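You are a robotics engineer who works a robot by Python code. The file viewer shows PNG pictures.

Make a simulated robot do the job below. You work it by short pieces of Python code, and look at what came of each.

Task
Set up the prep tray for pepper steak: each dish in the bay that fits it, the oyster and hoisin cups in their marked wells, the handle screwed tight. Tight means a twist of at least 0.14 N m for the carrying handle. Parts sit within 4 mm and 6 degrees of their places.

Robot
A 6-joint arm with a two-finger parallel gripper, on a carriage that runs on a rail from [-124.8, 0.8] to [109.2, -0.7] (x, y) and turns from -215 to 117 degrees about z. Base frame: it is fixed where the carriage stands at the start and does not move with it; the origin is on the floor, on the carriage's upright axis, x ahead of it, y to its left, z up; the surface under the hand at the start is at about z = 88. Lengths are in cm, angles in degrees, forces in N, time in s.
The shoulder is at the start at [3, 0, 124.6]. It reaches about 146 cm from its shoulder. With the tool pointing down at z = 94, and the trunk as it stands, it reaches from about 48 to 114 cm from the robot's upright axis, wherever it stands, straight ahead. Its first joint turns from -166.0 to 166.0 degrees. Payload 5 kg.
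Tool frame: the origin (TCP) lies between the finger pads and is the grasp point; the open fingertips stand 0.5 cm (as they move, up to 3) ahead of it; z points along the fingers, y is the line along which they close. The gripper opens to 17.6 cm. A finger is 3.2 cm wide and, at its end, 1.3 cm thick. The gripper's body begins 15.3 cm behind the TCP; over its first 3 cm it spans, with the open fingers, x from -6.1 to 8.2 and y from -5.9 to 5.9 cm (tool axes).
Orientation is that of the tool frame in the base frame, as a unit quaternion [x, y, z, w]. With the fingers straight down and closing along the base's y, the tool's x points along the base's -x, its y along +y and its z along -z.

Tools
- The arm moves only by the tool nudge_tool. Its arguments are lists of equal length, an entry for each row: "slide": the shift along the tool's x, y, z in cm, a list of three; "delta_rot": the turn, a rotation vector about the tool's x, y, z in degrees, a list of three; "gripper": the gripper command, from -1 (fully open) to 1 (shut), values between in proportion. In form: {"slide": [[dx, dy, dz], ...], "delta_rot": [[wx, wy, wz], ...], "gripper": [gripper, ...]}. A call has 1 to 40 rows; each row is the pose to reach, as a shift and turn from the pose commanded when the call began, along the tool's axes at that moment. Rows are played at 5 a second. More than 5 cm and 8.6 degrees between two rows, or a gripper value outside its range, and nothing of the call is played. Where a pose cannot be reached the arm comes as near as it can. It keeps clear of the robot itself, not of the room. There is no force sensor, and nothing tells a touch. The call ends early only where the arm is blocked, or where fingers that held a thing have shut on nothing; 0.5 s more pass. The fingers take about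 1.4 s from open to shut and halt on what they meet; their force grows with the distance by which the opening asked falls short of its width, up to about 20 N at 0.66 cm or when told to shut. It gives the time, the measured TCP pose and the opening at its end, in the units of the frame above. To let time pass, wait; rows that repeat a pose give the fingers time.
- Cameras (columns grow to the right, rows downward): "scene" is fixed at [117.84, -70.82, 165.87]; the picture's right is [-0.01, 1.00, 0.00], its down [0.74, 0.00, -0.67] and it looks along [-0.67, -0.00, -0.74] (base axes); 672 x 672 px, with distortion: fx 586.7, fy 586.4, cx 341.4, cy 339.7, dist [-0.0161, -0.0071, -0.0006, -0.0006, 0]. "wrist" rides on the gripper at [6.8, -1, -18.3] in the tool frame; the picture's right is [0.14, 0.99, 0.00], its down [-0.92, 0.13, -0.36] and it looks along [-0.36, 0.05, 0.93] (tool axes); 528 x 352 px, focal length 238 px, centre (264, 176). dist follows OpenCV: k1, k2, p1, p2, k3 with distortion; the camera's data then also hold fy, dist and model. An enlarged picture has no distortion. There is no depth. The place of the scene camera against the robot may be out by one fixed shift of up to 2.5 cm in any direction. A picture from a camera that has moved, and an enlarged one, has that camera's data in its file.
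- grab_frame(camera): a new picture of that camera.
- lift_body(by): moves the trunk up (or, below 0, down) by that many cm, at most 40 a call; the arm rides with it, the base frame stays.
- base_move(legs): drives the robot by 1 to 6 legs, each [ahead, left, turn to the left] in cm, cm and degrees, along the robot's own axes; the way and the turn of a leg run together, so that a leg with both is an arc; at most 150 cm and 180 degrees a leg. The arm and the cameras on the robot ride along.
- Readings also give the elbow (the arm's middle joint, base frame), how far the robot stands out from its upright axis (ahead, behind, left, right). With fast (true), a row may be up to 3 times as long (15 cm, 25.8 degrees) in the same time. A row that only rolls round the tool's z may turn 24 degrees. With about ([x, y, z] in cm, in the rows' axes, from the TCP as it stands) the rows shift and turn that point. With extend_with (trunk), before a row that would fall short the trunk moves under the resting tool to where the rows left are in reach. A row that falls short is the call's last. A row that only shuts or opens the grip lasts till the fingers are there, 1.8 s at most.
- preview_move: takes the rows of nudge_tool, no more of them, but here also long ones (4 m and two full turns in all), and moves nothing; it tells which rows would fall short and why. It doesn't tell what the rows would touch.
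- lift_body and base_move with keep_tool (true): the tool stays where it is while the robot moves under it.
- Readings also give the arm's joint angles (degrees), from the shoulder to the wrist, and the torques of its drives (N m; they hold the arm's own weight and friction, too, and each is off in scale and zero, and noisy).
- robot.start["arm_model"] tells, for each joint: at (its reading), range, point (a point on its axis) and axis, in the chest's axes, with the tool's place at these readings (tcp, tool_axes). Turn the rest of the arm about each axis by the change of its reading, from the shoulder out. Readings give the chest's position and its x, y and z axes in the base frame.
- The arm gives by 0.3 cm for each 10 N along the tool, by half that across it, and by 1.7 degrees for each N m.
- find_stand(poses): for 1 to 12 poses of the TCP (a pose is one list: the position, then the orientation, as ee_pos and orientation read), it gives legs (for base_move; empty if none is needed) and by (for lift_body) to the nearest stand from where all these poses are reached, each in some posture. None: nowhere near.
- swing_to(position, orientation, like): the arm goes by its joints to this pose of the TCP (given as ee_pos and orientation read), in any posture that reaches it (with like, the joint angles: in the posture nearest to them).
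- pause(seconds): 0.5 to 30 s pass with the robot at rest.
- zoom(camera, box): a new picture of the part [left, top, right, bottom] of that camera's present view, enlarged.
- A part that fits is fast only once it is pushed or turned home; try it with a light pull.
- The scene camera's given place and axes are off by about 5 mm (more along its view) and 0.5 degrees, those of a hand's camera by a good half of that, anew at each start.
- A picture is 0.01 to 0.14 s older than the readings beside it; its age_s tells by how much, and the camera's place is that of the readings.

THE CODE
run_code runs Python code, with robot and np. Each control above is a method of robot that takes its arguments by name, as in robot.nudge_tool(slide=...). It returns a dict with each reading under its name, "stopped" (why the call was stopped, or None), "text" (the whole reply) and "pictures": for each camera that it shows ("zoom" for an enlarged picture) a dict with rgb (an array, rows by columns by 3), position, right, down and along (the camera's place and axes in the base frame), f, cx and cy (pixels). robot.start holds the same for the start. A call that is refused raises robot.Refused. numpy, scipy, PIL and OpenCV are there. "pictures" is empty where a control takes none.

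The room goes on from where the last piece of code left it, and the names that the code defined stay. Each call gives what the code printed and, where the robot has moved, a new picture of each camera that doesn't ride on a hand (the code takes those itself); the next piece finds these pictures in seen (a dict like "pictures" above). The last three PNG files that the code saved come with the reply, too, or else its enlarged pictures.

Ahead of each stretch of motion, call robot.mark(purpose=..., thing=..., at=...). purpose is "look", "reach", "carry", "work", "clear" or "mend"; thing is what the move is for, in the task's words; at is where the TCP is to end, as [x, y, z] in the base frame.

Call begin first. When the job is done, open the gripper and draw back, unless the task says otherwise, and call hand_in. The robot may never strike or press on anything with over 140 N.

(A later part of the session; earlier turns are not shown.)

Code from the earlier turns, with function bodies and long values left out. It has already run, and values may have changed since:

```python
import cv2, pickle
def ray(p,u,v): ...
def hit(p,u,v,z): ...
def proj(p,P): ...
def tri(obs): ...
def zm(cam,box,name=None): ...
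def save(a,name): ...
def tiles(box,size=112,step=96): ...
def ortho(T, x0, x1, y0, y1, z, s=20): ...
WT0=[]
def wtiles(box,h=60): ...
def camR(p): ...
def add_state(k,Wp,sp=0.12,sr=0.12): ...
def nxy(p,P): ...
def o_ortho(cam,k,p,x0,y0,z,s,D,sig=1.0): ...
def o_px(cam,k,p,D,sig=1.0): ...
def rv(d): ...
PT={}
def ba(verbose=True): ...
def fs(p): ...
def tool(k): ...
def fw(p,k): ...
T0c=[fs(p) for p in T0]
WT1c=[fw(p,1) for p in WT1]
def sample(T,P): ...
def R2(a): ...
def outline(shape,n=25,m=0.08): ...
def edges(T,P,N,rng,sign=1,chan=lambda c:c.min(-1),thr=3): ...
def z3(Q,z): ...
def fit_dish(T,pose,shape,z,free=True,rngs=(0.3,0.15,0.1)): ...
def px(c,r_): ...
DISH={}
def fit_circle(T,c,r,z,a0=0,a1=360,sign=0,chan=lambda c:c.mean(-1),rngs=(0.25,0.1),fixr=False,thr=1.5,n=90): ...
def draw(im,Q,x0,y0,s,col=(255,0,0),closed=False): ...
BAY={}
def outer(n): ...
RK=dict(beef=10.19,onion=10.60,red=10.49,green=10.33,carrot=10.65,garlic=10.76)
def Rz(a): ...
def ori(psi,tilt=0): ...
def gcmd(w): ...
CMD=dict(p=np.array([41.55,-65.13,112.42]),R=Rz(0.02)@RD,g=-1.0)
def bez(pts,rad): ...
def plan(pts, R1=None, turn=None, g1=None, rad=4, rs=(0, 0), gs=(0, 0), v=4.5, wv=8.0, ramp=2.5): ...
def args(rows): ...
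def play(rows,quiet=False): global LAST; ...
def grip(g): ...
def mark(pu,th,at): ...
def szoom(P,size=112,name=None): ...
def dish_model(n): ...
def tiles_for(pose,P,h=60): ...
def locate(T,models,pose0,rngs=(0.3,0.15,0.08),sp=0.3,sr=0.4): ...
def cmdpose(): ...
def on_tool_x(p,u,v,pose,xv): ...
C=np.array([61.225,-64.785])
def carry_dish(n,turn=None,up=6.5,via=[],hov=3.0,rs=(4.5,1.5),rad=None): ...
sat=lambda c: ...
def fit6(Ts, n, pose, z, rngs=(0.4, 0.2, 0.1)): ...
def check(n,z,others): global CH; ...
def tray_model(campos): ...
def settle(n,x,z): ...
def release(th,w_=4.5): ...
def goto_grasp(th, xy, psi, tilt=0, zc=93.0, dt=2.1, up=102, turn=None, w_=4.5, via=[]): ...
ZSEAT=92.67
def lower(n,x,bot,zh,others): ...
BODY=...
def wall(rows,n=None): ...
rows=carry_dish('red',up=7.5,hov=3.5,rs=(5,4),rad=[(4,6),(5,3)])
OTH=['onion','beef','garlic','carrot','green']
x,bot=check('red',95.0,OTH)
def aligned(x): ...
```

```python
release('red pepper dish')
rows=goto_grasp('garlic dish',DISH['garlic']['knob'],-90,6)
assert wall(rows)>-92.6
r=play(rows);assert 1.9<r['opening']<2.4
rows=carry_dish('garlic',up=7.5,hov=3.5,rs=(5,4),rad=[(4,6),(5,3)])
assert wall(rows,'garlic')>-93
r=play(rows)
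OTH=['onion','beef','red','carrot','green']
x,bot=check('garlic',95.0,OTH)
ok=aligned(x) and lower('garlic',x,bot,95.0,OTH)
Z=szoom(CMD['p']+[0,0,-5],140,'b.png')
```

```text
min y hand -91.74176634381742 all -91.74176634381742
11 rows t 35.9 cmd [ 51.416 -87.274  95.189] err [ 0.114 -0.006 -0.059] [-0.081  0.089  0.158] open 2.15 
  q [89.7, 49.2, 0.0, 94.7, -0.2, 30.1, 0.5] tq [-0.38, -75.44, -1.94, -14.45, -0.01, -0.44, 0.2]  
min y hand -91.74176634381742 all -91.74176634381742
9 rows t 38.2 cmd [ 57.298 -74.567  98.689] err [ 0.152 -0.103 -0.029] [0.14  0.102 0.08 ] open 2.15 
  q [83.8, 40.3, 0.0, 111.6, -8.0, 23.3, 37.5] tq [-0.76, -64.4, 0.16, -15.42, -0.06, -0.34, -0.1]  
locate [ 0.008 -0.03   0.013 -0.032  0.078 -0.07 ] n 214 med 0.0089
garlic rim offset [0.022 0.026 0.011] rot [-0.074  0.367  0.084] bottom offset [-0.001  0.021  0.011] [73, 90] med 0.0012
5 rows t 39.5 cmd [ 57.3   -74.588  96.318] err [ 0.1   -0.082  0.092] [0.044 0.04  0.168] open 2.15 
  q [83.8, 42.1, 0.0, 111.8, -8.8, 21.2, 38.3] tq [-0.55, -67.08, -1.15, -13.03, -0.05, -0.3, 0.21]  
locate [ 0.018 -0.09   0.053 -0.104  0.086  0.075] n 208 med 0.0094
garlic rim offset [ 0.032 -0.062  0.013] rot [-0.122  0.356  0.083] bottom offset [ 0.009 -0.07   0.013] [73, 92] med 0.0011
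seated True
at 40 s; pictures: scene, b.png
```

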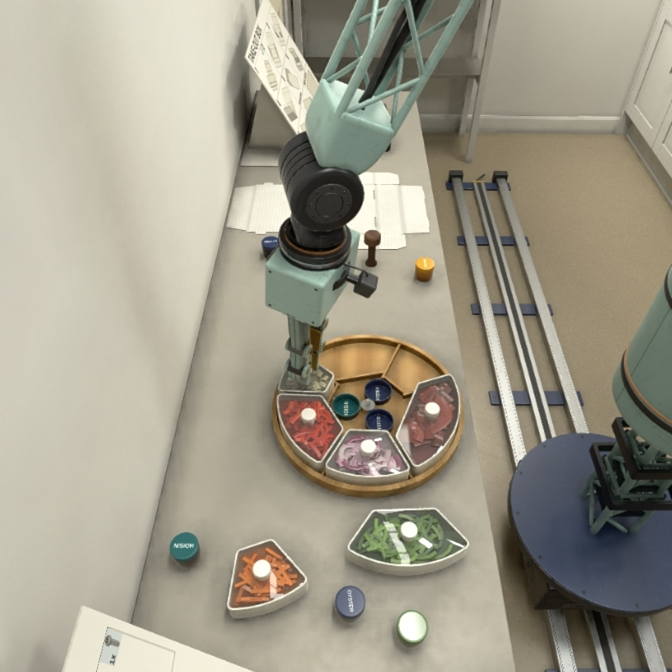

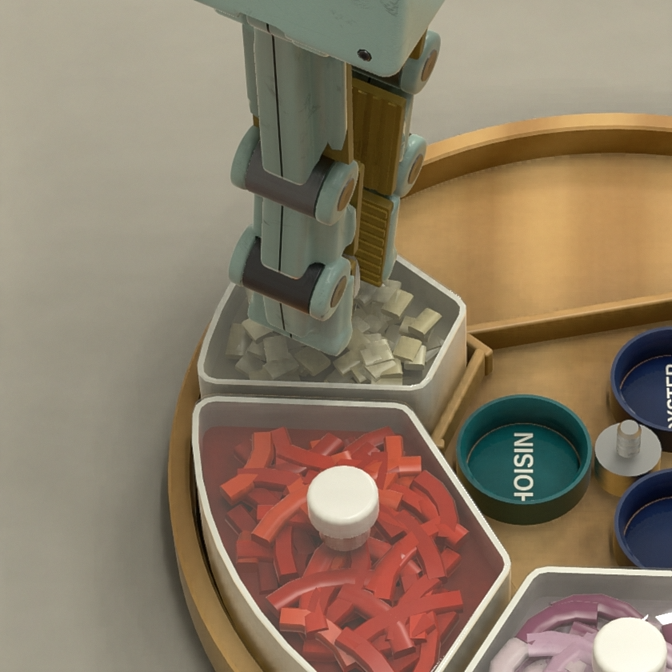

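```python
def poly(n): D=DISH[n];return outer(n)@R2(D['pose'][2]).T+D['pose'][:2]
def clear(rows,B,skip=None):
    B=(B-CMD['p'])@CMD['R'];out=[]
    for p,R,g in rows:
        X=B@R.T+p;zb=X[:,2].min();c=9
        for o in DISH:
            if o==skip: continue
            po=poly(o).astype(np.float32);d=min(-cv2.pointPolygonTest(po,(float(a),float(b)),True) for a,b in X[::3,:2])
            c=min(c,max(d,zb-DISH[o]['z']-0.2))
            d=-cv2.pointPolygonTest(X[:,:2].astype(np.float32),tuple(map(float,DISH[o]['knob'])),True)-1.1
            c=min(c,max(d,zb-DISH[o]['z']-2.1))
        out.append(round(c,1))
    print('clearance',[float(o) for o in out]);return min(out)
release('garlic dish')
rows=goto_grasp('carrot dish',DISH['carrot']['knob'],-114,0)
r=play(rows);assert 1.9<r['opening']<2.4
rows=carry_dish('carrot',up=9.5,hov=3.5,rs=(5,5),rad=[(4,7),(6,3.5)])
assert clear(rows,z3(poly('carrot'),87.7),'carrot')>0.4
r=play(rows)
OTH=['onion','beef','red','garlic','green']
x,bot=check('carrot',95.0,OTH)
ok=aligned(x) and lower('carrot',x,bot,95.0,OTH)
Z=szoom(CMD['p']+[0,0,-5],140,'b.png')
```

```text
14 rows t 44.0 cmd [ 88.731 -78.916  95.1  ] err [ 0.269  0.186 -0.25 ] [0.067 0.317 0.077] open 2.16 
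  q [64.3, 51.5, 0.0, 88.7, -0.3, 39.8, 49.9] tq [-0.31, -80.09, -1.01, -16.89, -0.01, 0.05, 0.06]  
clearance [6.2, 6.2, 5.8, 5.0, 5.5, 4.3, 3.9, 2.4, 2.4, 2.4, 2.4, 2.4, 2.4, 2.7, 2.4, 2.4, 3.9, 1.8, 0.6, 0.6]
20 rows t 48.5 cmd [ 54.019 -56.943  98.6  ] err [ 0.101  0.043 -0.01 ] [0.001 0.115 0.055] open 2.16 
  q [87.0, 33.8, 0.0, 130.8, -0.3, 15.5, -85.3] tq [-1.87, -53.8, -0.63, -9.4, -0.12, -0.04, 0.33]  
locate [-0.061 -0.023 -0.058 -0.057 -0.12   0.052] n 409 med 0.0093
carrot rim offset [ 0.033 -0.05   0.096] rot [ 0.293  0.081 -0.088] bottom offset [ 0.028 -0.032  0.096] [71, 91] med 0.0012
5 rows t 49.8 cmd [ 53.991 -56.911  96.144] err [-0.051  0.131  0.006] [ 0.001  0.115 -0.147] open 2.16 
  q [87.1, 36.2, 0.0, 131.2, -0.3, 12.6, -85.3] tq [-0.58, -55.33, -0.96, -7.23, -0.1, -0.16, 0.19]  
locate [-0.033 -0.01  -0.038 -0.125 -0.163 -0.097] n 399 med 0.0095
carrot rim offset [ 0.031 -0.007  0.005] rot [ 0.192  0.075 -0.083] bottom offset [0.026 0.005 0.005] [71, 92] med 0.0007
seated True
at 50 s; pictures: scene, b.png
```

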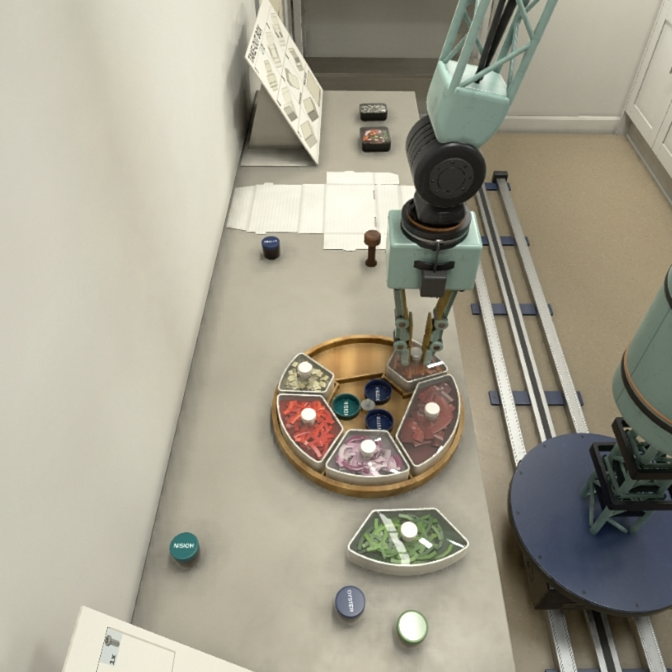

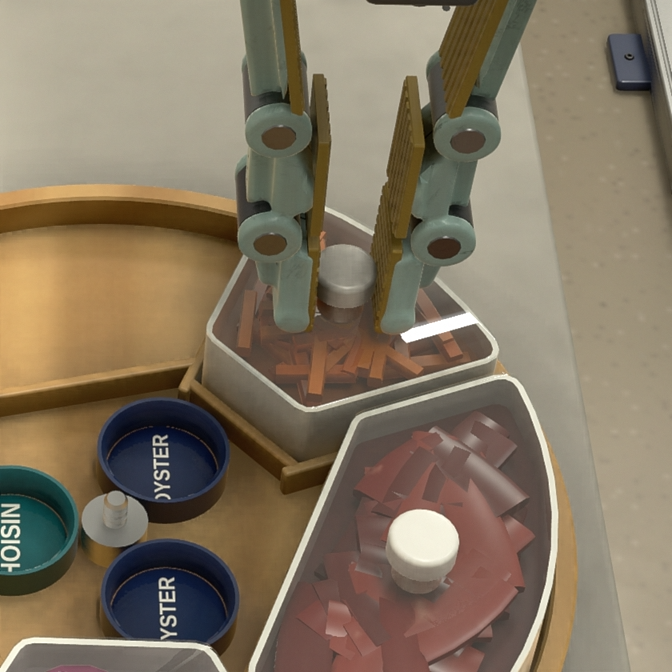

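```python
release('carrot dish')
rows=goto_grasp('green pepper dish',DISH['green']['knob'],0,0)
r=play(rows);assert 1.9<r['opening']<2.4
rows=carry_dish('green',up=9.5,hov=3.5,rs=(5.5,5),rad=[(3.5,6),(6,3.5)])
assert clear(rows,z3(poly('green'),87.7),'green')>0.4
print(robot.preview_move(**args(rows))['text'])
r=play(rows)
OTH=['onion','beef','red','garlic','carrot']
x,bot=check('green',95.0,OTH)
ok=aligned(x) and lower('green',x,bot,95.0,OTH)
Z=szoom(CMD['p']+[0,0,-5],140,'b.png')
```

```text
13 rows t 54.5 cmd [ 83.668 -60.286  95.1  ] err [0.002 0.116 0.11 ] [-0.  0.  0.] open 2.15 
  q [61.4, 41.4, 0.0, 116.6, -0.2, 21.9, -61.1] tq [-0.35, -63.58, -0.79, -11.88, -0.18, -0.2, 0.01]  
clearance [4.3, 4.3, 4.1, 3.3, 2.9, 2.4, 2.4, 2.4, 2.4, 2.4, 2.4, 2.4, 2.4, 2.4, 2.4, 2.4, 2.4, 2.4, 2.4, 2.4, 2.4, 2.4, 2.4, 1.9, 1.8, 0.6, 0.6]
every row is in reach
27 rows t 60.4 cmd [ 51.124 -66.947  98.6  ] err [-0.024  0.127 -0.01 ] [-0.03   0.342  0.269] open 2.15 
  q [89.8, 37.9, 0.0, 118.3, -1.1, 23.8, 80.8] tq [-0.66, -60.88, -1.16, -12.35, -0.07, -0.07, 0.18]  
locate [-0.026 -0.009 -0.003 -0.069  0.469  0.219] n 366 med 0.0096
green rim offset [-0.019 -0.004 -0.014] rot [-0.089  0.527  0.309] bottom offset [-0.052 -0.01  -0.014] [96, 108] med 0.0013
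5 rows t 61.7 cmd [ 51.176 -66.937  96.254] err [-0.036  0.057 -0.044] [0.094 0.238 0.236] open 2.15 
  q [89.8, 39.8, 0.0, 118.4, -0.9, 21.9, 81.2] tq [-1.32, -61.39, -0.22, -10.86, 0.16, -0.46, 0.16]  
locate [ 0.006 -0.04   0.031  0.048  0.299  0.01 ] n 359 med 0.0097
green rim offset [ 0.084 -0.022  0.004] rot [ 0.049  0.056 -0.263] bottom offset [ 0.08  -0.019  0.004] [96, 105] med 0.0004
seated True
at 62 s; pictures: scene, b.png
```

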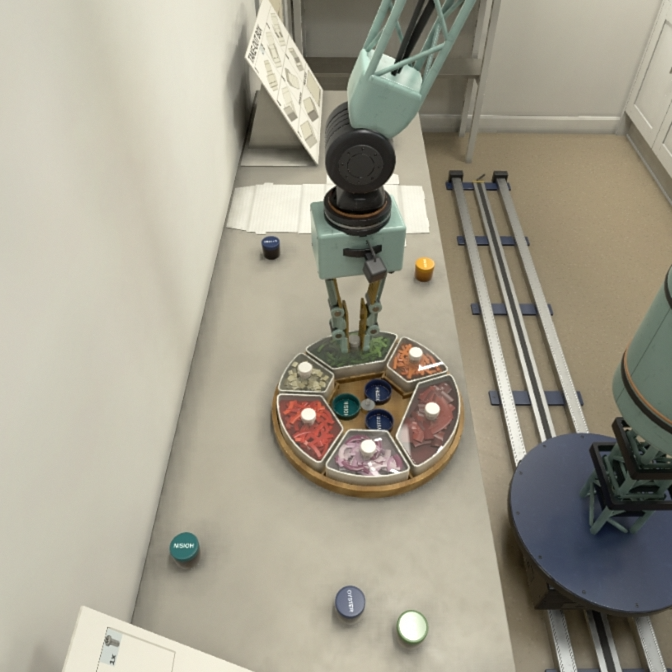

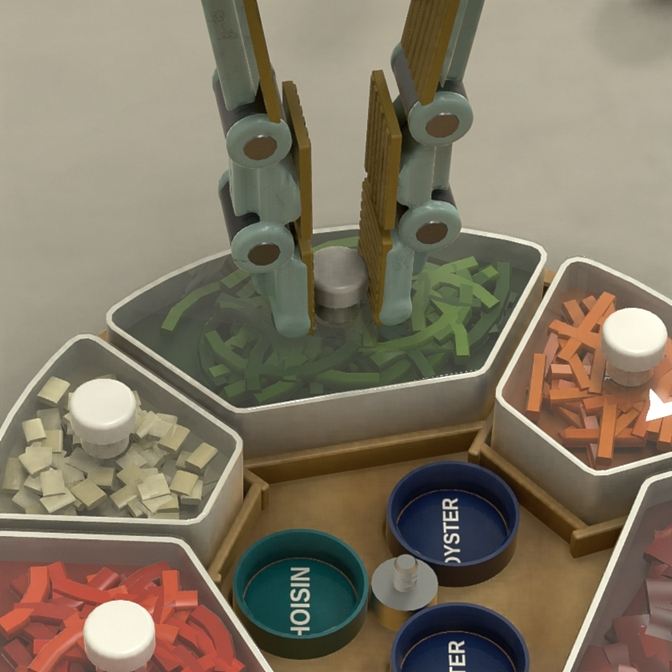

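```python
CUP=dict(oy1=PT['oy1'][:2],oy2=px(562,959),ho=px(129,820))
ims=[]
for n,c in CUP.items():
    f_=fit_circle(T0c,c,1.83,91.4,95,265,1,lambda c:c[...,0]);print(n,c,f_)
    ims.append(cv2.resize(szoom(np.r_[c,90],56)['rgb'],(448,448),interpolation=cv2.INTER_AREA))
save(np.hstack(ims),'a.png')
WELL={}
for n in('wA','wB','wH'):
    a=fit_circle(T0c,PT[n],2.22,90.24,95,265,1,lambda c:c[...,0]);b=fit_circle(WT1c,PT[n],2.22,90.24,-85,85,1,lambda c:c[...,0]);now=fit_circle([fs(szoom(PT[n]))],PT[n],2.22,90.24,95,265,1,lambda c:c[...,0])
    WELL[n]=(a[0][:2]+b[0][:2])/2;print(n,a[0],b[0],now[0],WELL[n])
print(np.mean(list(WELL.values()),0))
ims=[]
th=np.radians(np.arange(0,361,5));circ=np.stack([np.cos(th),np.sin(th)],1)
for n,c in list(CUP.items())+[('w',WELL['wB'])]:
    im=ortho(T0c,c[0]-3,c[0]+7,c[1]-3,c[1]+3.01,91.5 if n!='w' else 90.24,56)[:555,:335]
    draw(im,c+(1.85 if n!='w' else 2.0)*circ,c[0]-3,c[1]-3,56);ims.append(im)
save(np.hstack(ims),'b.png')
for wn in WELL:
    o=[]
    for psi in range(-230,-40,10):
        F=np.array([[a,s*b] for s in(1,-1) for a in np.linspace(-1.6,1.6,7) for b in(1.85,2.7,3.6)])@R2(psi).T+WELL[wn]
        d=min(min(-cv2.pointPolygonTest(poly(n).astype(np.float32),(float(a),float(b)),True) for a,b in F) for n in DISH)
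        d2=min(np.linalg.norm(F-WELL[m],axis=1).min()-1.85 for m in WELL if m!=wn);o.append((psi,round(d,1),round(float(d2),1)))
    print(wn,o)
```

```text
oy1 [ 21.111 -83.429] (array([ 20.972, -83.468,   1.842]), np.int64(90), np.float64(0.0008))
oy2 [ 91.95 -67.9 ] (array([ 91.893, -67.931,   1.861]), np.int64(90), np.float64(0.0006))
ho [ 85.   -89.55] (array([ 84.95 , -89.57 ,   1.874]), np.int64(90), np.float64(0.0008))
wA [ 58.315 -63.115   2.201] [ 58.323 -62.972   2.153] [ 58.192 -63.121   2.162] [ 58.319 -63.044]
wB [ 64.225 -63.089   2.248] [ 64.227 -63.088   2.245] [ 64.158 -63.013   2.155] [ 64.226 -63.088]
wH [ 61.19  -68.244   2.242] [ 61.214 -68.24    2.235] [ 61.207 -68.239   2.248] [ 61.202 -68.242]
[ 61.249 -64.791]
wA [(-230, -0.1, 0.6), (-220, 0.0, 1.1), (-210, 0.2, 1.7), (-200, 0.0, 1.1), (-190, -0.3, 0.5), (-180, -0.6, 0.2), (-170, -0.8, 0.2), (-160, -0.8, 0.4), (-150, -0.7, 0.5), (-140, -0.5, 0.4), (-130, -0.7, 0.2), (-120, -0.8, 0.2), (-110, -0.8, 0.2), (-100, -0.7, 0.4), (-90, -0.1, 0.5), (-80, 0.2, 0.4), (-70, 0.0, 0.1), (-60, -0.1, 0.2), (-50, -0.1, 0.6)]
wB [(-230, -0.3, 0.2), (-220, -0.3, 0.4), (-210, -0.1, 0.5), (-200, -0.0, 0.4), (-190, -0.2, 0.2), (-180, -0.3, 0.3), (-170, -0.3, 0.6), (-160, -0.1, 1.2), (-150, 0.2, 1.7), (-140, -0.1, 1.1), (-130, -0.3, 0.5), (-120, -0.4, 0.2), (-110, -0.4, 0.2), (-100, -0.2, 0.4), (-90, -0.2, 0.5), (-80, -0.4, 0.4), (-70, -0.4, 0.1), (-60, -0.4, 0.2), (-50, -0.3, 0.2)]
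wH [(-230, -0.7, 0.2), (-220, -0.5, 0.4), (-210, -0.4, 0.5), (-200, -0.4, 0.4), (-190, -0.6, 0.2), (-180, -0.7, 0.2), (-170, -0.6, 0.2), (-160, -0.5, 0.4), (-150, -0.3, 0.5), (-140, -0.5, 0.4), (-130, -0.6, 0.2), (-120, -0.6, 0.2), (-110, -0.4, 0.6), (-100, -0.2, 1.2), (-90, 0.2, 1.7), (-80, -0.0, 1.1), (-70, -0.4, 0.6), (-60, -0.6, 0.2), (-50, -0.7, 0.2)]
at 62 s; pictures: a.png, b.png
```

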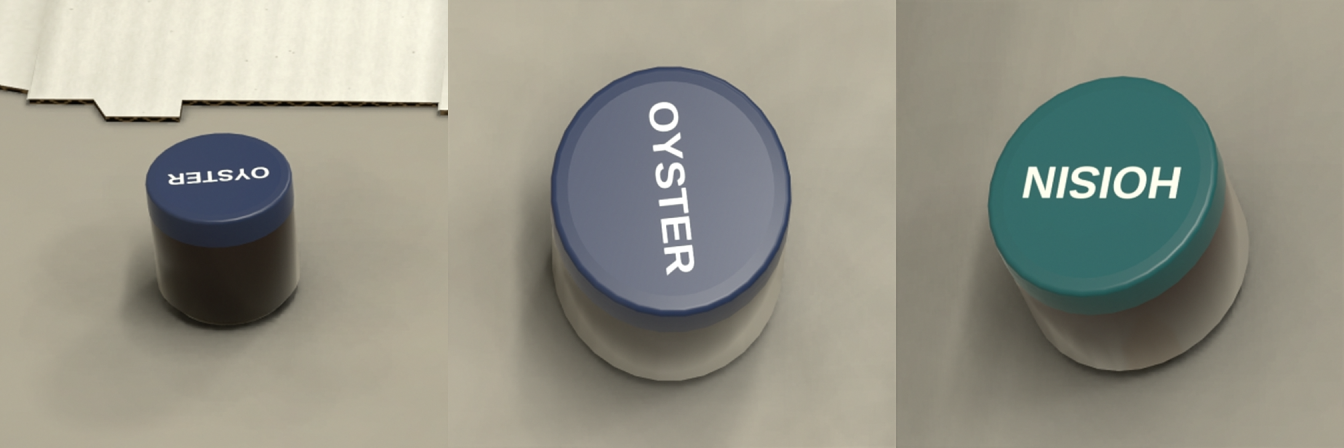

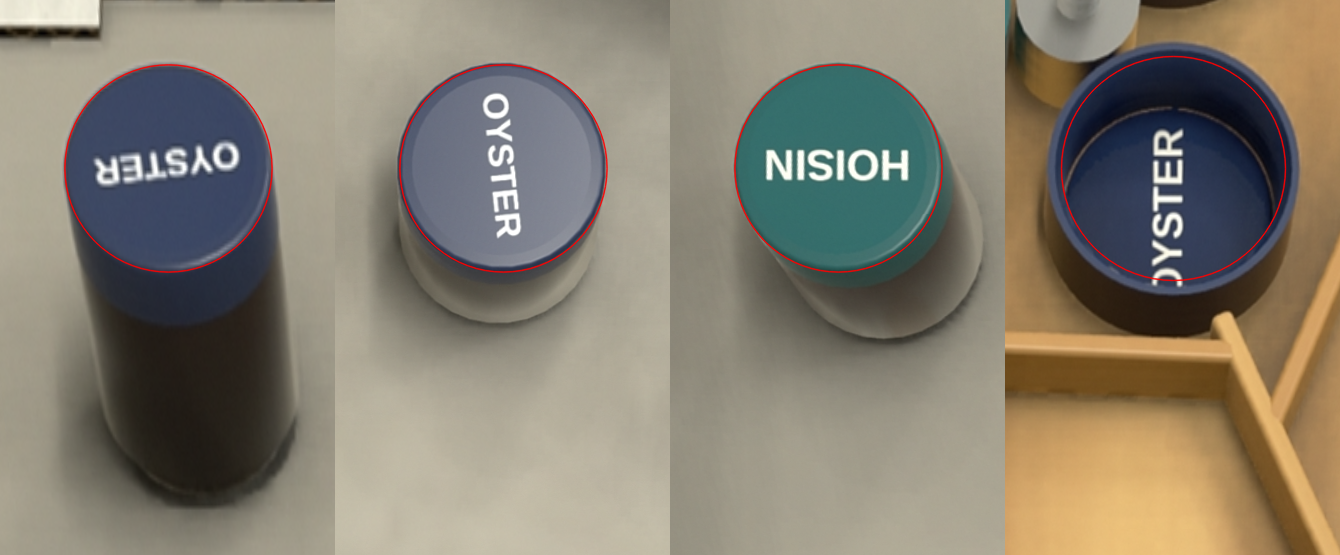

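```python
WELL['wA']=np.array([58.25,-63.035])
CUP=dict(oy1=np.array([21.08,-83.45]),oy2=np.array([91.92,-67.92]),ho=np.array([84.97,-89.56]))
release('green pepper dish')
def goto_cup(th,n,psi,off,tilt=0):
    xy=CUP[n]+off*ori(psi)[:2,0]
    rows=goto_grasp(th,xy,psi,tilt,zc=91.0,dt=2.05,up=102,w_=6.0);rows[-1]=(rows[-1][0],rows[-1][1],gcmd(3.15));return rows
def cup_in_hand(c,z,name):
    Z=zm('wrist',[204,130,324,210]);Zs=szoom(np.r_[c,z]);ims=[]
    for T in([fw(Z,cmdpose())],[fs(Zs)]):
        im=ortho(T,c[0]-4,c[0]+4.01,c[1]-4,c[1]+4.01,z,64)[:512,:512].copy();draw(im,c+1.85*circ,c[0]-4,c[1]-4,64);ims.append(im)
    save(np.hstack(ims),name)
rows=goto_cup('oyster cup','oy1',-190,0.5)
assert wall(rows)>-92.5
print(robot.preview_move(**args(rows))['text'])
r=play(rows)
cup_in_hand(CUP['oy1'],91.45,'a.png')
```

```text
min y hand -90.12860663110669 all -90.12860663110669
every row is in reach
15 rows t 66.9 cmd [ 21.572 -83.537  93.05 ] err [ 0.108  0.007 -0.06 ] [0.01  0.114 0.016] open 3.73 
  q [109.6, 53.4, 0.0, 87.1, -0.1, 39.5, 80.6] tq [-0.63, -79.21, -0.47, -17.87, -0.13, -0.08, 0.18]
at 67 s; pictures: scene, a.png
```

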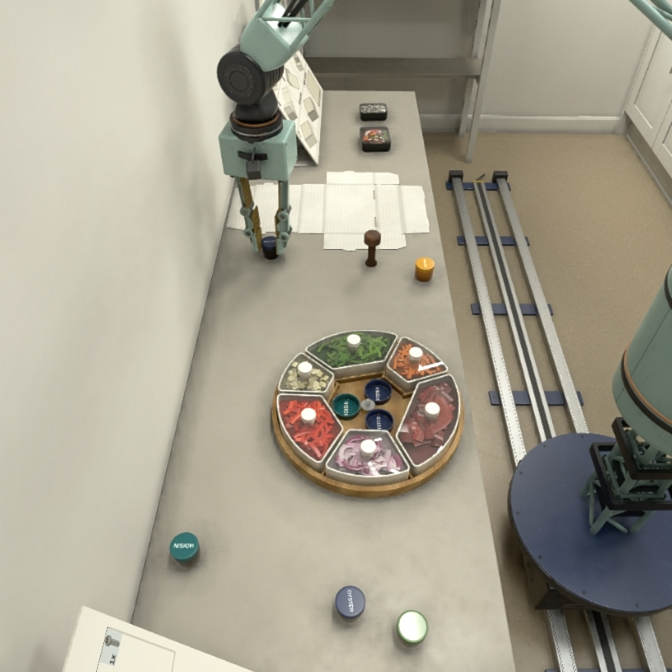

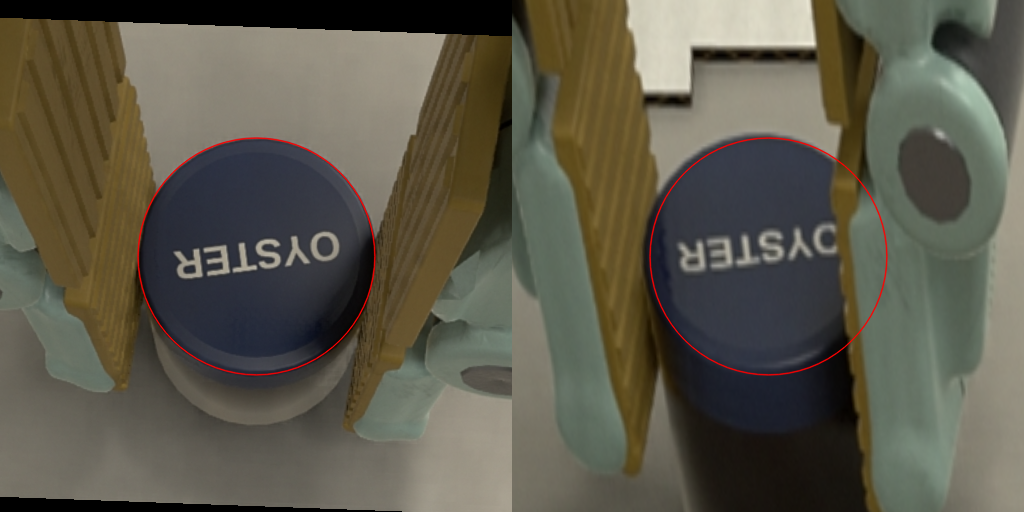

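```python
def carry_cup(th,n,wn,t,hov=3.3):
    p0=CMD['p'].copy();xy=WELL[wn]+R2(t)@(p0[:2]-CUP[n]);up=9.5
    mark('carry',th,np.r_[xy,p0[2]+1.2])
    rows=plan([p0+[0,0,up],np.r_[xy,p0[2]+up],np.r_[xy,p0[2]+hov]],Rz(t)@CMD['R'],turn=t,rad=[(7.5,10),(5,3.5)],rs=(4,5),v=4,ramp=3)
    assert clear(rows,z3(CUP[n]+1.85*circ,87.7))>0.8
    return rows
r=play(carry_cup('oyster cup','oy1','wA',-20.6))
def where():
    M=[dish_model(o) for o in DISH];WT=tiles_for(cmdpose(),np.vstack([m[0] for m in M]),h=72);return locate(WT,M,cmdpose())
P=where()
cup_in_hand(WELL['wA'],91.45+3.3,'a.png')
Z=szoom(np.r_[C,93],112,'b.png')
```

```text
clearance [9.0, 9.0, 9.0, 9.0, 9.0, 9.0, 9.0, 7.9, 4.3, 3.2, 2.4, 2.4, 2.7, 1.5, 1.2, 1.2]
16 rows t 70.6 cmd [ 58.68 -63.29  96.35] err [ 0.13 -0.07  0.05] [ 0.   -0.    0.11] open 3.73 
  q [83.1, 38.5, 0.0, 122.5, 0.2, 19.1, 127.3] tq [-0.78, -59.14, -1.76, -11.5, -0.02, 0.06, 0.11]  
locate [ 0.088 -0.126 -0.015  0.038  0.037  0.001] n 526 med 0.0099
at 71 s; pictures: scene, a.png, b.png
```

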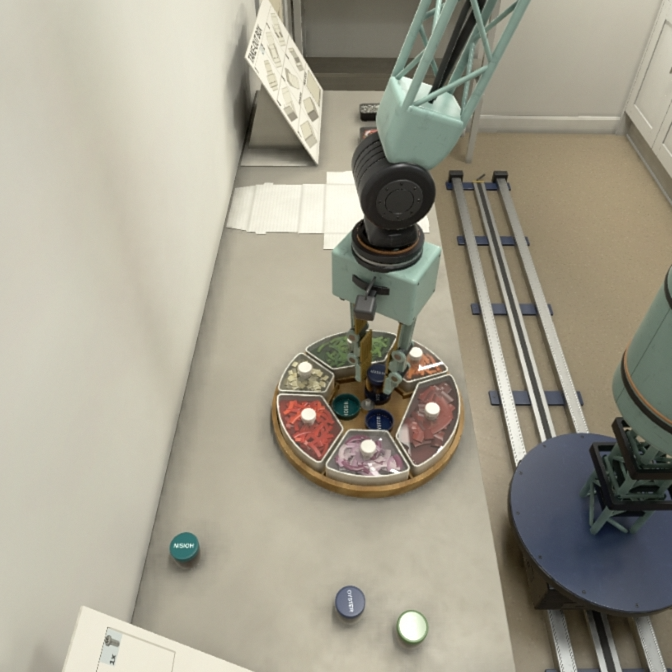

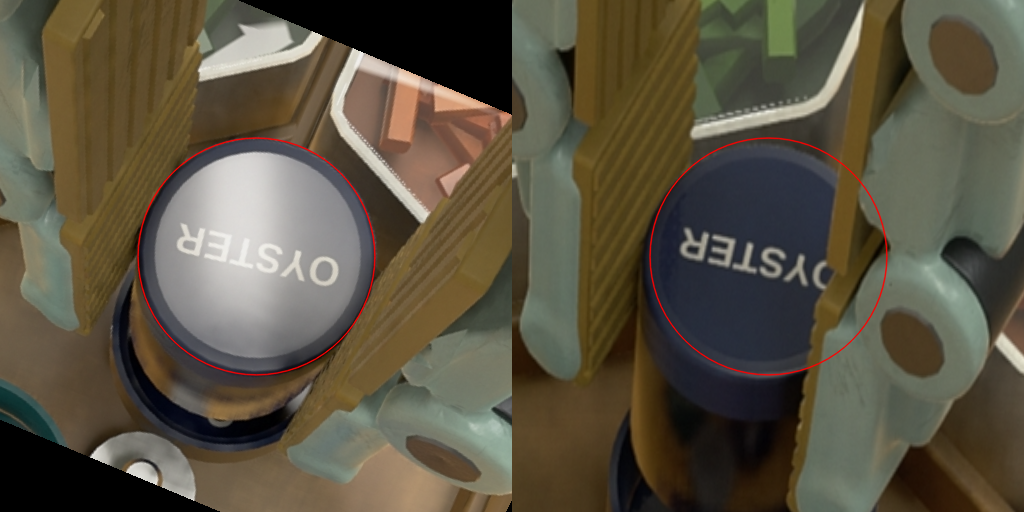

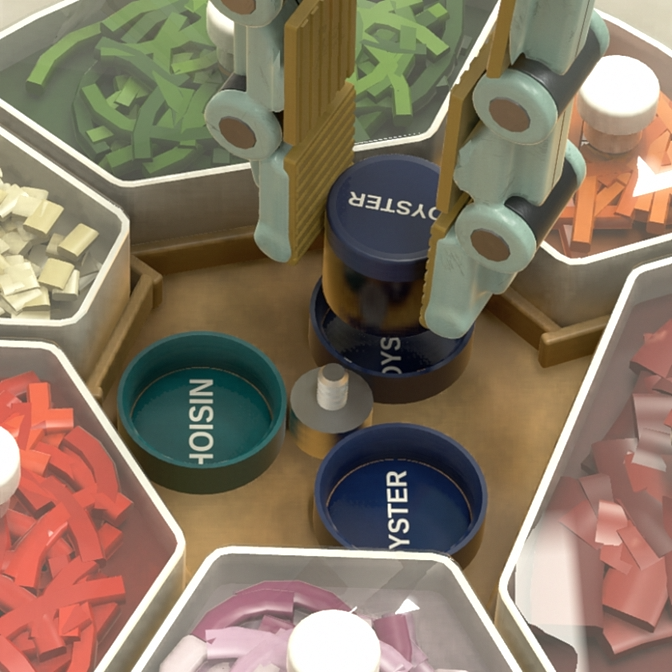

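```python
def lower_cup(e,dz=-2.12):
    p0=CMD['p'].copy();xy=p0[:2]-np.array(e)
    return play(plan([np.r_[xy,p0[2]-0.45],np.r_[xy,p0[2]+dz]],rad=0.2,v=0.9,ramp=2))
lower_cup([0.05,-0.1])
P=where()
cup_in_hand(WELL['wA'],91.45+1.2,'a.png')
Z=szoom(np.r_[C,93],112,'b.png')
```

```text
4 rows t 71.7 cmd [ 58.63 -63.19  94.23] err [0.15 0.05 0.02] [ 0.   -0.    0.11] open 3.73 
  q [83.2, 40.2, 0.0, 122.8, 0.1, 17.0, 127.3] tq [-0.54, -61.83, -0.24, -10.42, 0.08, -0.08, 0.12]  
locate [ 0.022 -0.09   0.029  0.068  0.081  0.016] n 516 med 0.0099
at 72 s; pictures: scene, a.png, b.png
```

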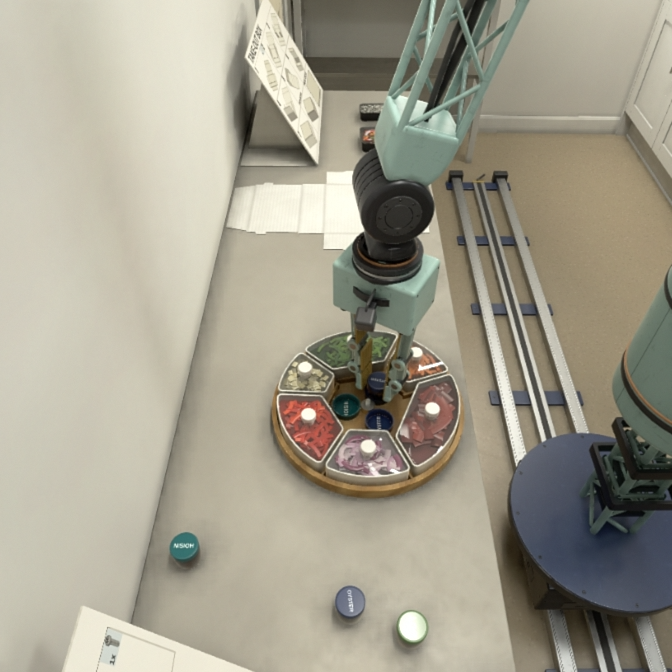

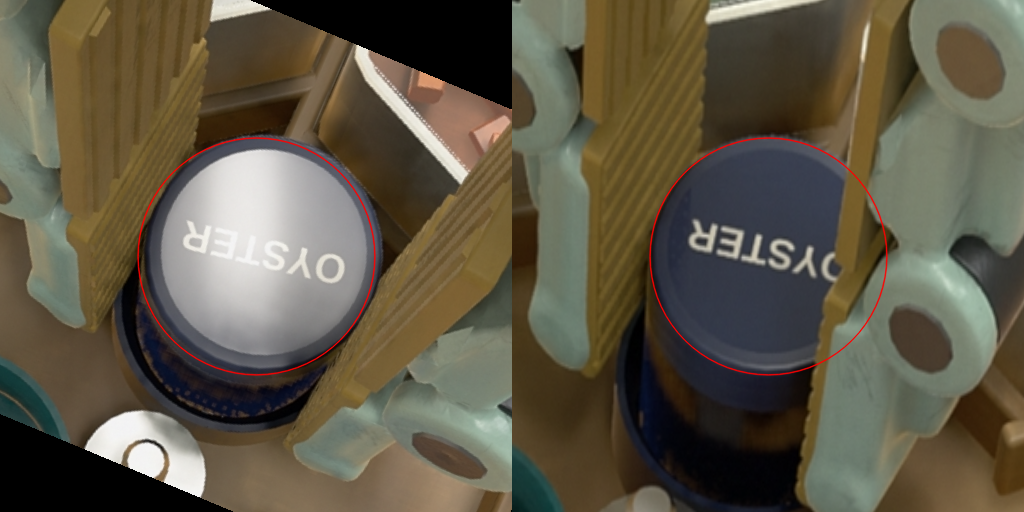

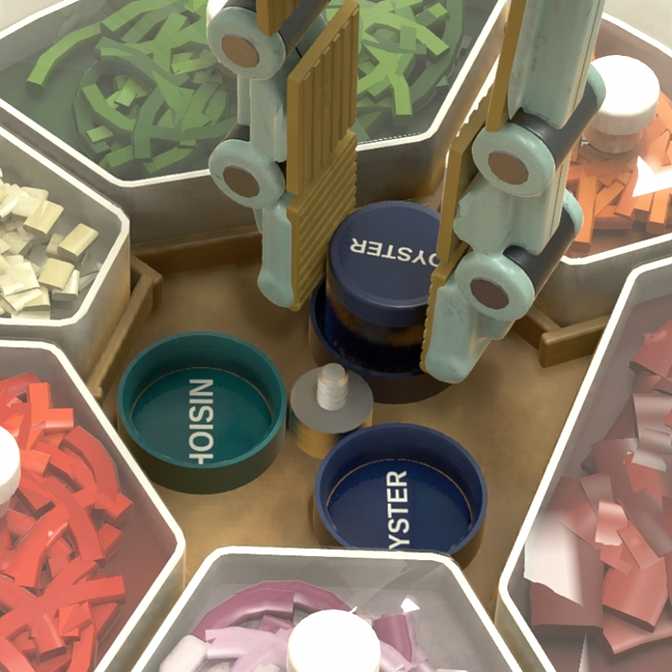

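```python
release('oyster cup',4.6)
r=play(goto_cup('second oyster cup','oy2',-150.4,-0.5));assert 3.4<r['opening']<3.95
r=play(carry_cup('second oyster cup','oy2','wB',0))
P=where()
cup_in_hand(WELL['wB'],91.45+3.3,'a.png')
Z=szoom(np.r_[C,93],112,'b.png')
```

```text
15 rows t 77.2 cmd [ 91.485 -68.167  93.05 ] err [0.065 0.057 0.01 ] [ 0.111  0.029 -0.165] open 3.72 
  q [59.3, 48.0, 0.0, 101.5, 0.0, 30.7, 91.3] tq [-0.87, -73.08, -1.45, -13.55, -0.07, -0.04, 0.18]  
clearance [9.0, 9.0, 9.0, 9.0, 7.0, 4.3, 2.4, 2.4, 2.4, 2.9, 1.6, 1.6, 1.6]
13 rows t 80.2 cmd [ 63.791 -63.335  96.35 ] err [ 0.089  0.095 -0.09 ] [ 0.111  0.029 -0.165] open 3.72 
  q [78.5, 38.8, 0.0, 121.5, -0.3, 19.8, 72.3] tq [-0.27, -60.95, -0.62, -11.38, 0.06, 0.0, 0.32]  
locate [ 0.043  0.003 -0.085  0.088  0.185 -0.183] n 553 med 0.0098
at 80 s; pictures: scene, a.png, b.png
```

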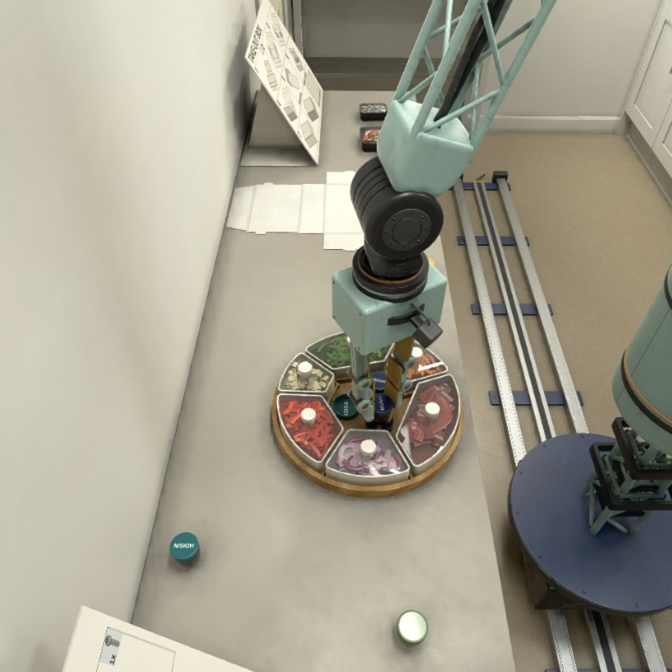

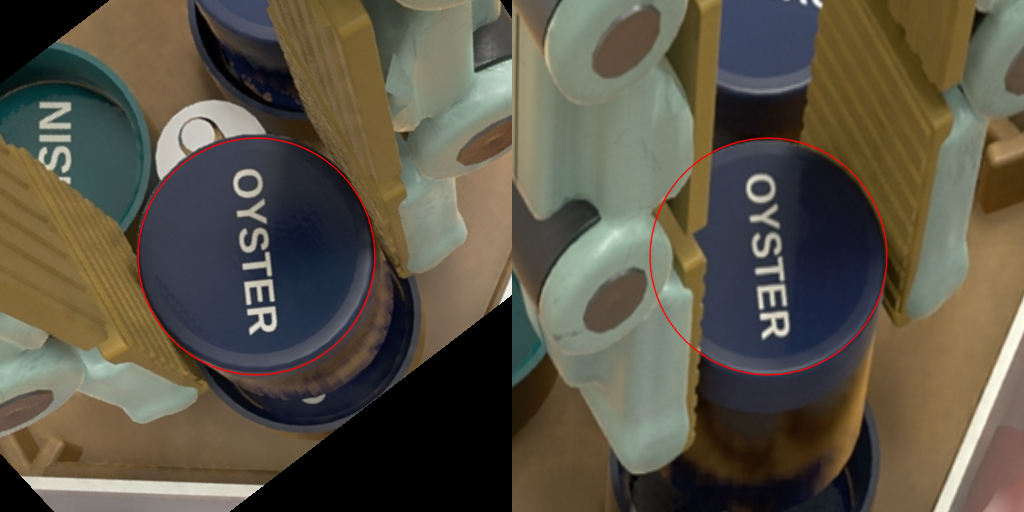

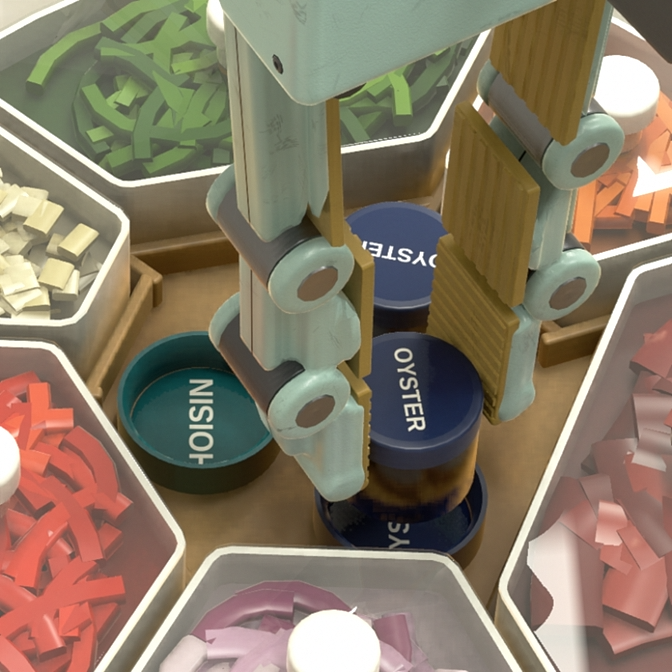

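```python
r=lower_cup([0.02,-0.01]);P=where();assert abs(P[0][2]-CMD['p'][2])<0.15
cup_in_hand(WELL['wB'],91.45+1.2,'c.png')
release('second oyster cup',4.6)
rows=goto_cup('hoisin cup','ho',-90.4,0.6,10);assert wall(rows)>-92.5
r=play(rows);assert 3.4<r['opening']<3.95
r=play(carry_cup('hoisin cup','ho','wH',0))
P=where()
cup_in_hand(WELL['wH'],91.45+3.3,'a.png')
Z=szoom(np.r_[C,93],112,'b.png')
```

```text
4 rows t 81.3 cmd [ 63.771 -63.325  94.23 ] err [ 0.109  0.005 -0.05 ] [-0.28   0.163 -0.055] open 3.72 
  q [78.5, 40.5, 0.0, 121.9, -0.3, 17.3, 72.3] tq [-1.06, -59.26, -1.18, -10.15, 0.0, -0.26, 0.02]  
locate [ 0.063 -0.019  0.026 -0.312  0.093 -0.179] n 552 med 0.0098
min y hand -91.97192620855674 all -91.97192620855674
15 rows t 86.6 cmd [ 84.977 -88.604  93.186] err [ 0.083  0.144 -0.056] [ 0.184  0.206 -0.025] open 3.72 
  q [67.6, 54.2, 0.0, 85.3, -7.5, 31.7, 28.9] tq [-0.71, -80.32, -2.85, -17.81, -0.14, -0.61, 0.12]  
clearance [9.0, 9.0, 9.0, 9.0, 9.0, 6.8, 4.3, 2.6, 2.4, 2.4, 2.6, 1.4, 1.4, 1.4]
14 rows t 89.9 cmd [ 61.209 -67.286  96.486] err [ 0.141  0.066 -0.026] [0.015 0.052 0.07 ] open 3.72 
  q [80.5, 38.3, 0.0, 124.5, -13.6, 7.6, 23.2] tq [-1.98, -59.57, -1.91, -10.85, -0.13, -0.69, 0.25]  
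locate [ 0.017 -0.054 -0.089 -0.243 -0.024  0.025] n 507 med 0.01
at 90 s; pictures: scene, c.png, a.png, b.png
```

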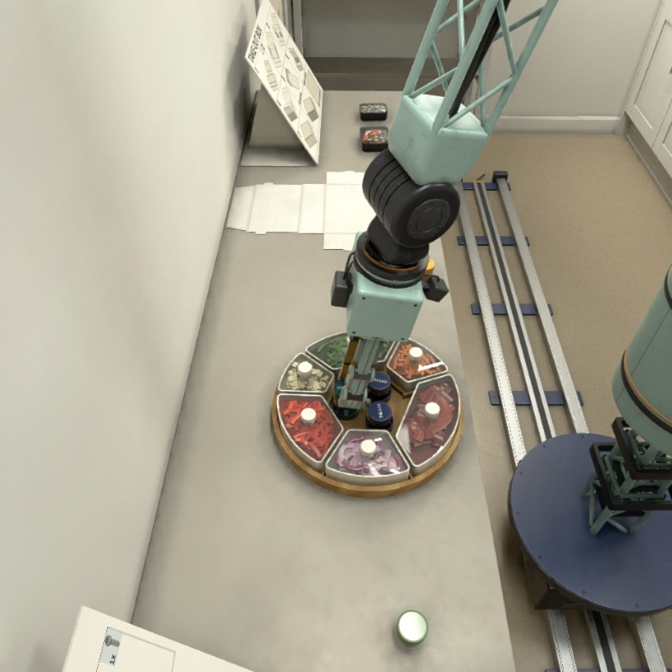

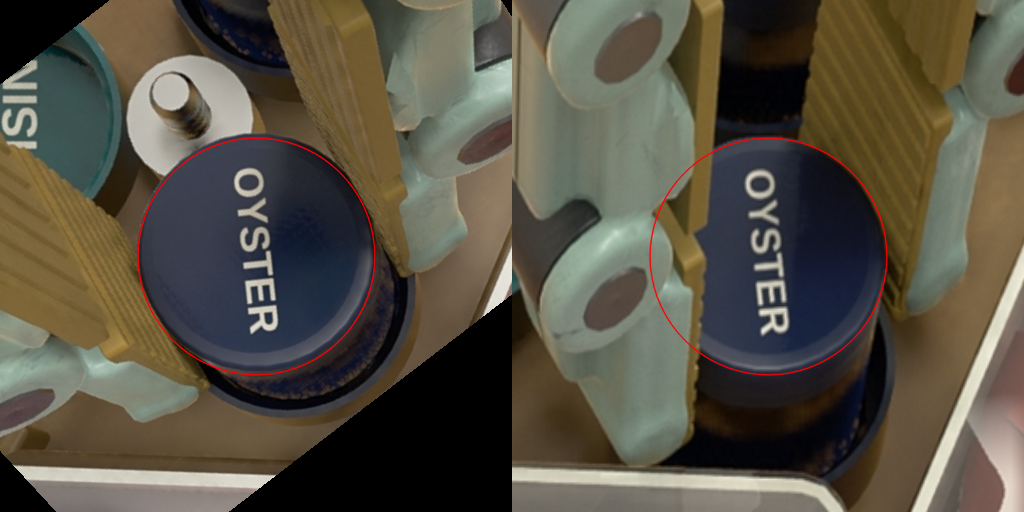

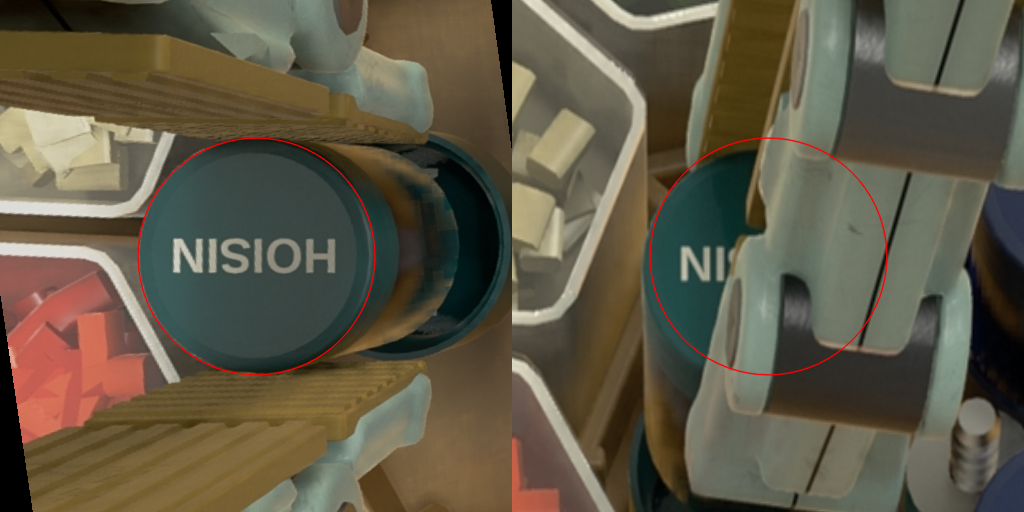

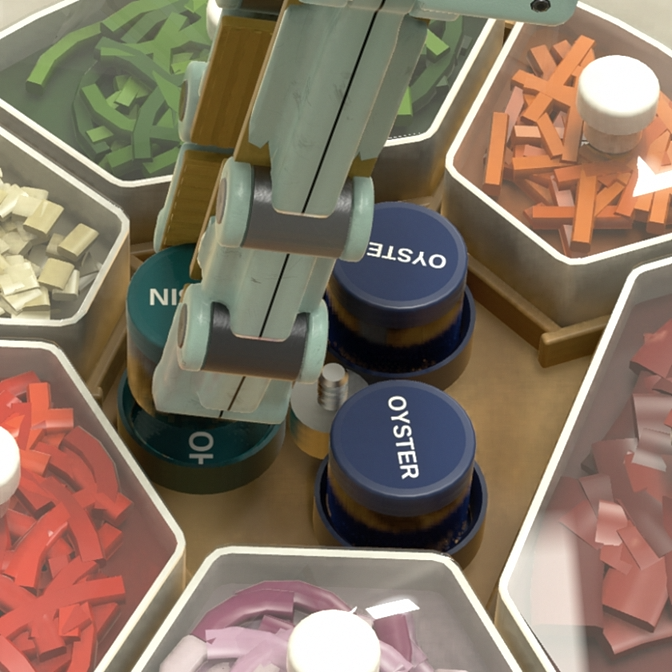

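```python
r=lower_cup([0.03,-0.07]);P=where()
cup_in_hand(WELL['wH'],91.45+1.2,'a.png')
H=PT['ht'].copy();print(H)
ZH=fs(szoom(H-[0,0,3.5],70))
a=ortho([ZH],H[0]-3,H[0]+6.01,H[1]-3,H[1]+3.01,H[2],90)[:810,:540].copy();draw(a,H[:2]+1.3*circ,H[0]-3,H[1]-3,90)
b=ortho([fw(p,0) for p in WT0],H[0]-6,H[0]+3.01,H[1]-3,H[1]+3.01,H[2],90)[:810,:540].copy();draw(b,H[:2]+1.3*circ,H[0]-6,H[1]-3,90)
save(np.hstack([a,b]),'b.png')
im=ZH['rgb'].copy()
def drawP(im,p,P,col=(255,0,0)): cv2.polylines(im,[(proj(p,P)*16).astype(np.int32)],False,col,1,cv2.LINE_AA,4)
for rr,zz in((1.3,H[2]),(1.6,95.1),(1.6,93.4),(1.2,87.7)): drawP(im,ZH,z3(H[:2]+rr*circ,zz))
ZS=fs(szoom(np.r_[C,91],40));im2=ZS['rgb'].copy()
for rr,zz in((1.1,90.2),(0.4,90.2),(0.3,91.4)): drawP(im2,ZS,z3(C+rr*circ,zz))
save(np.hstack([im,im2]),'c.png')
```

```text
4 rows t 90.9 cmd [ 61.179 -67.216  94.366] err [0.061 0.026 0.044] [-0.066 -0.028  0.077] open 3.72 
  q [80.5, 40.0, 0.0, 124.7, -18.7, 5.6, 28.3] tq [-0.93, -60.05, -1.17, -9.43, 1.28, -0.37, -0.6]  
locate [ 0.064 -0.045  0.07  -0.29  -0.024  0.053] n 499 med 0.0099
[ 23.679 -62.861  95.42 ]
at 91 s; pictures: scene, a.png, b.png, c.png
```

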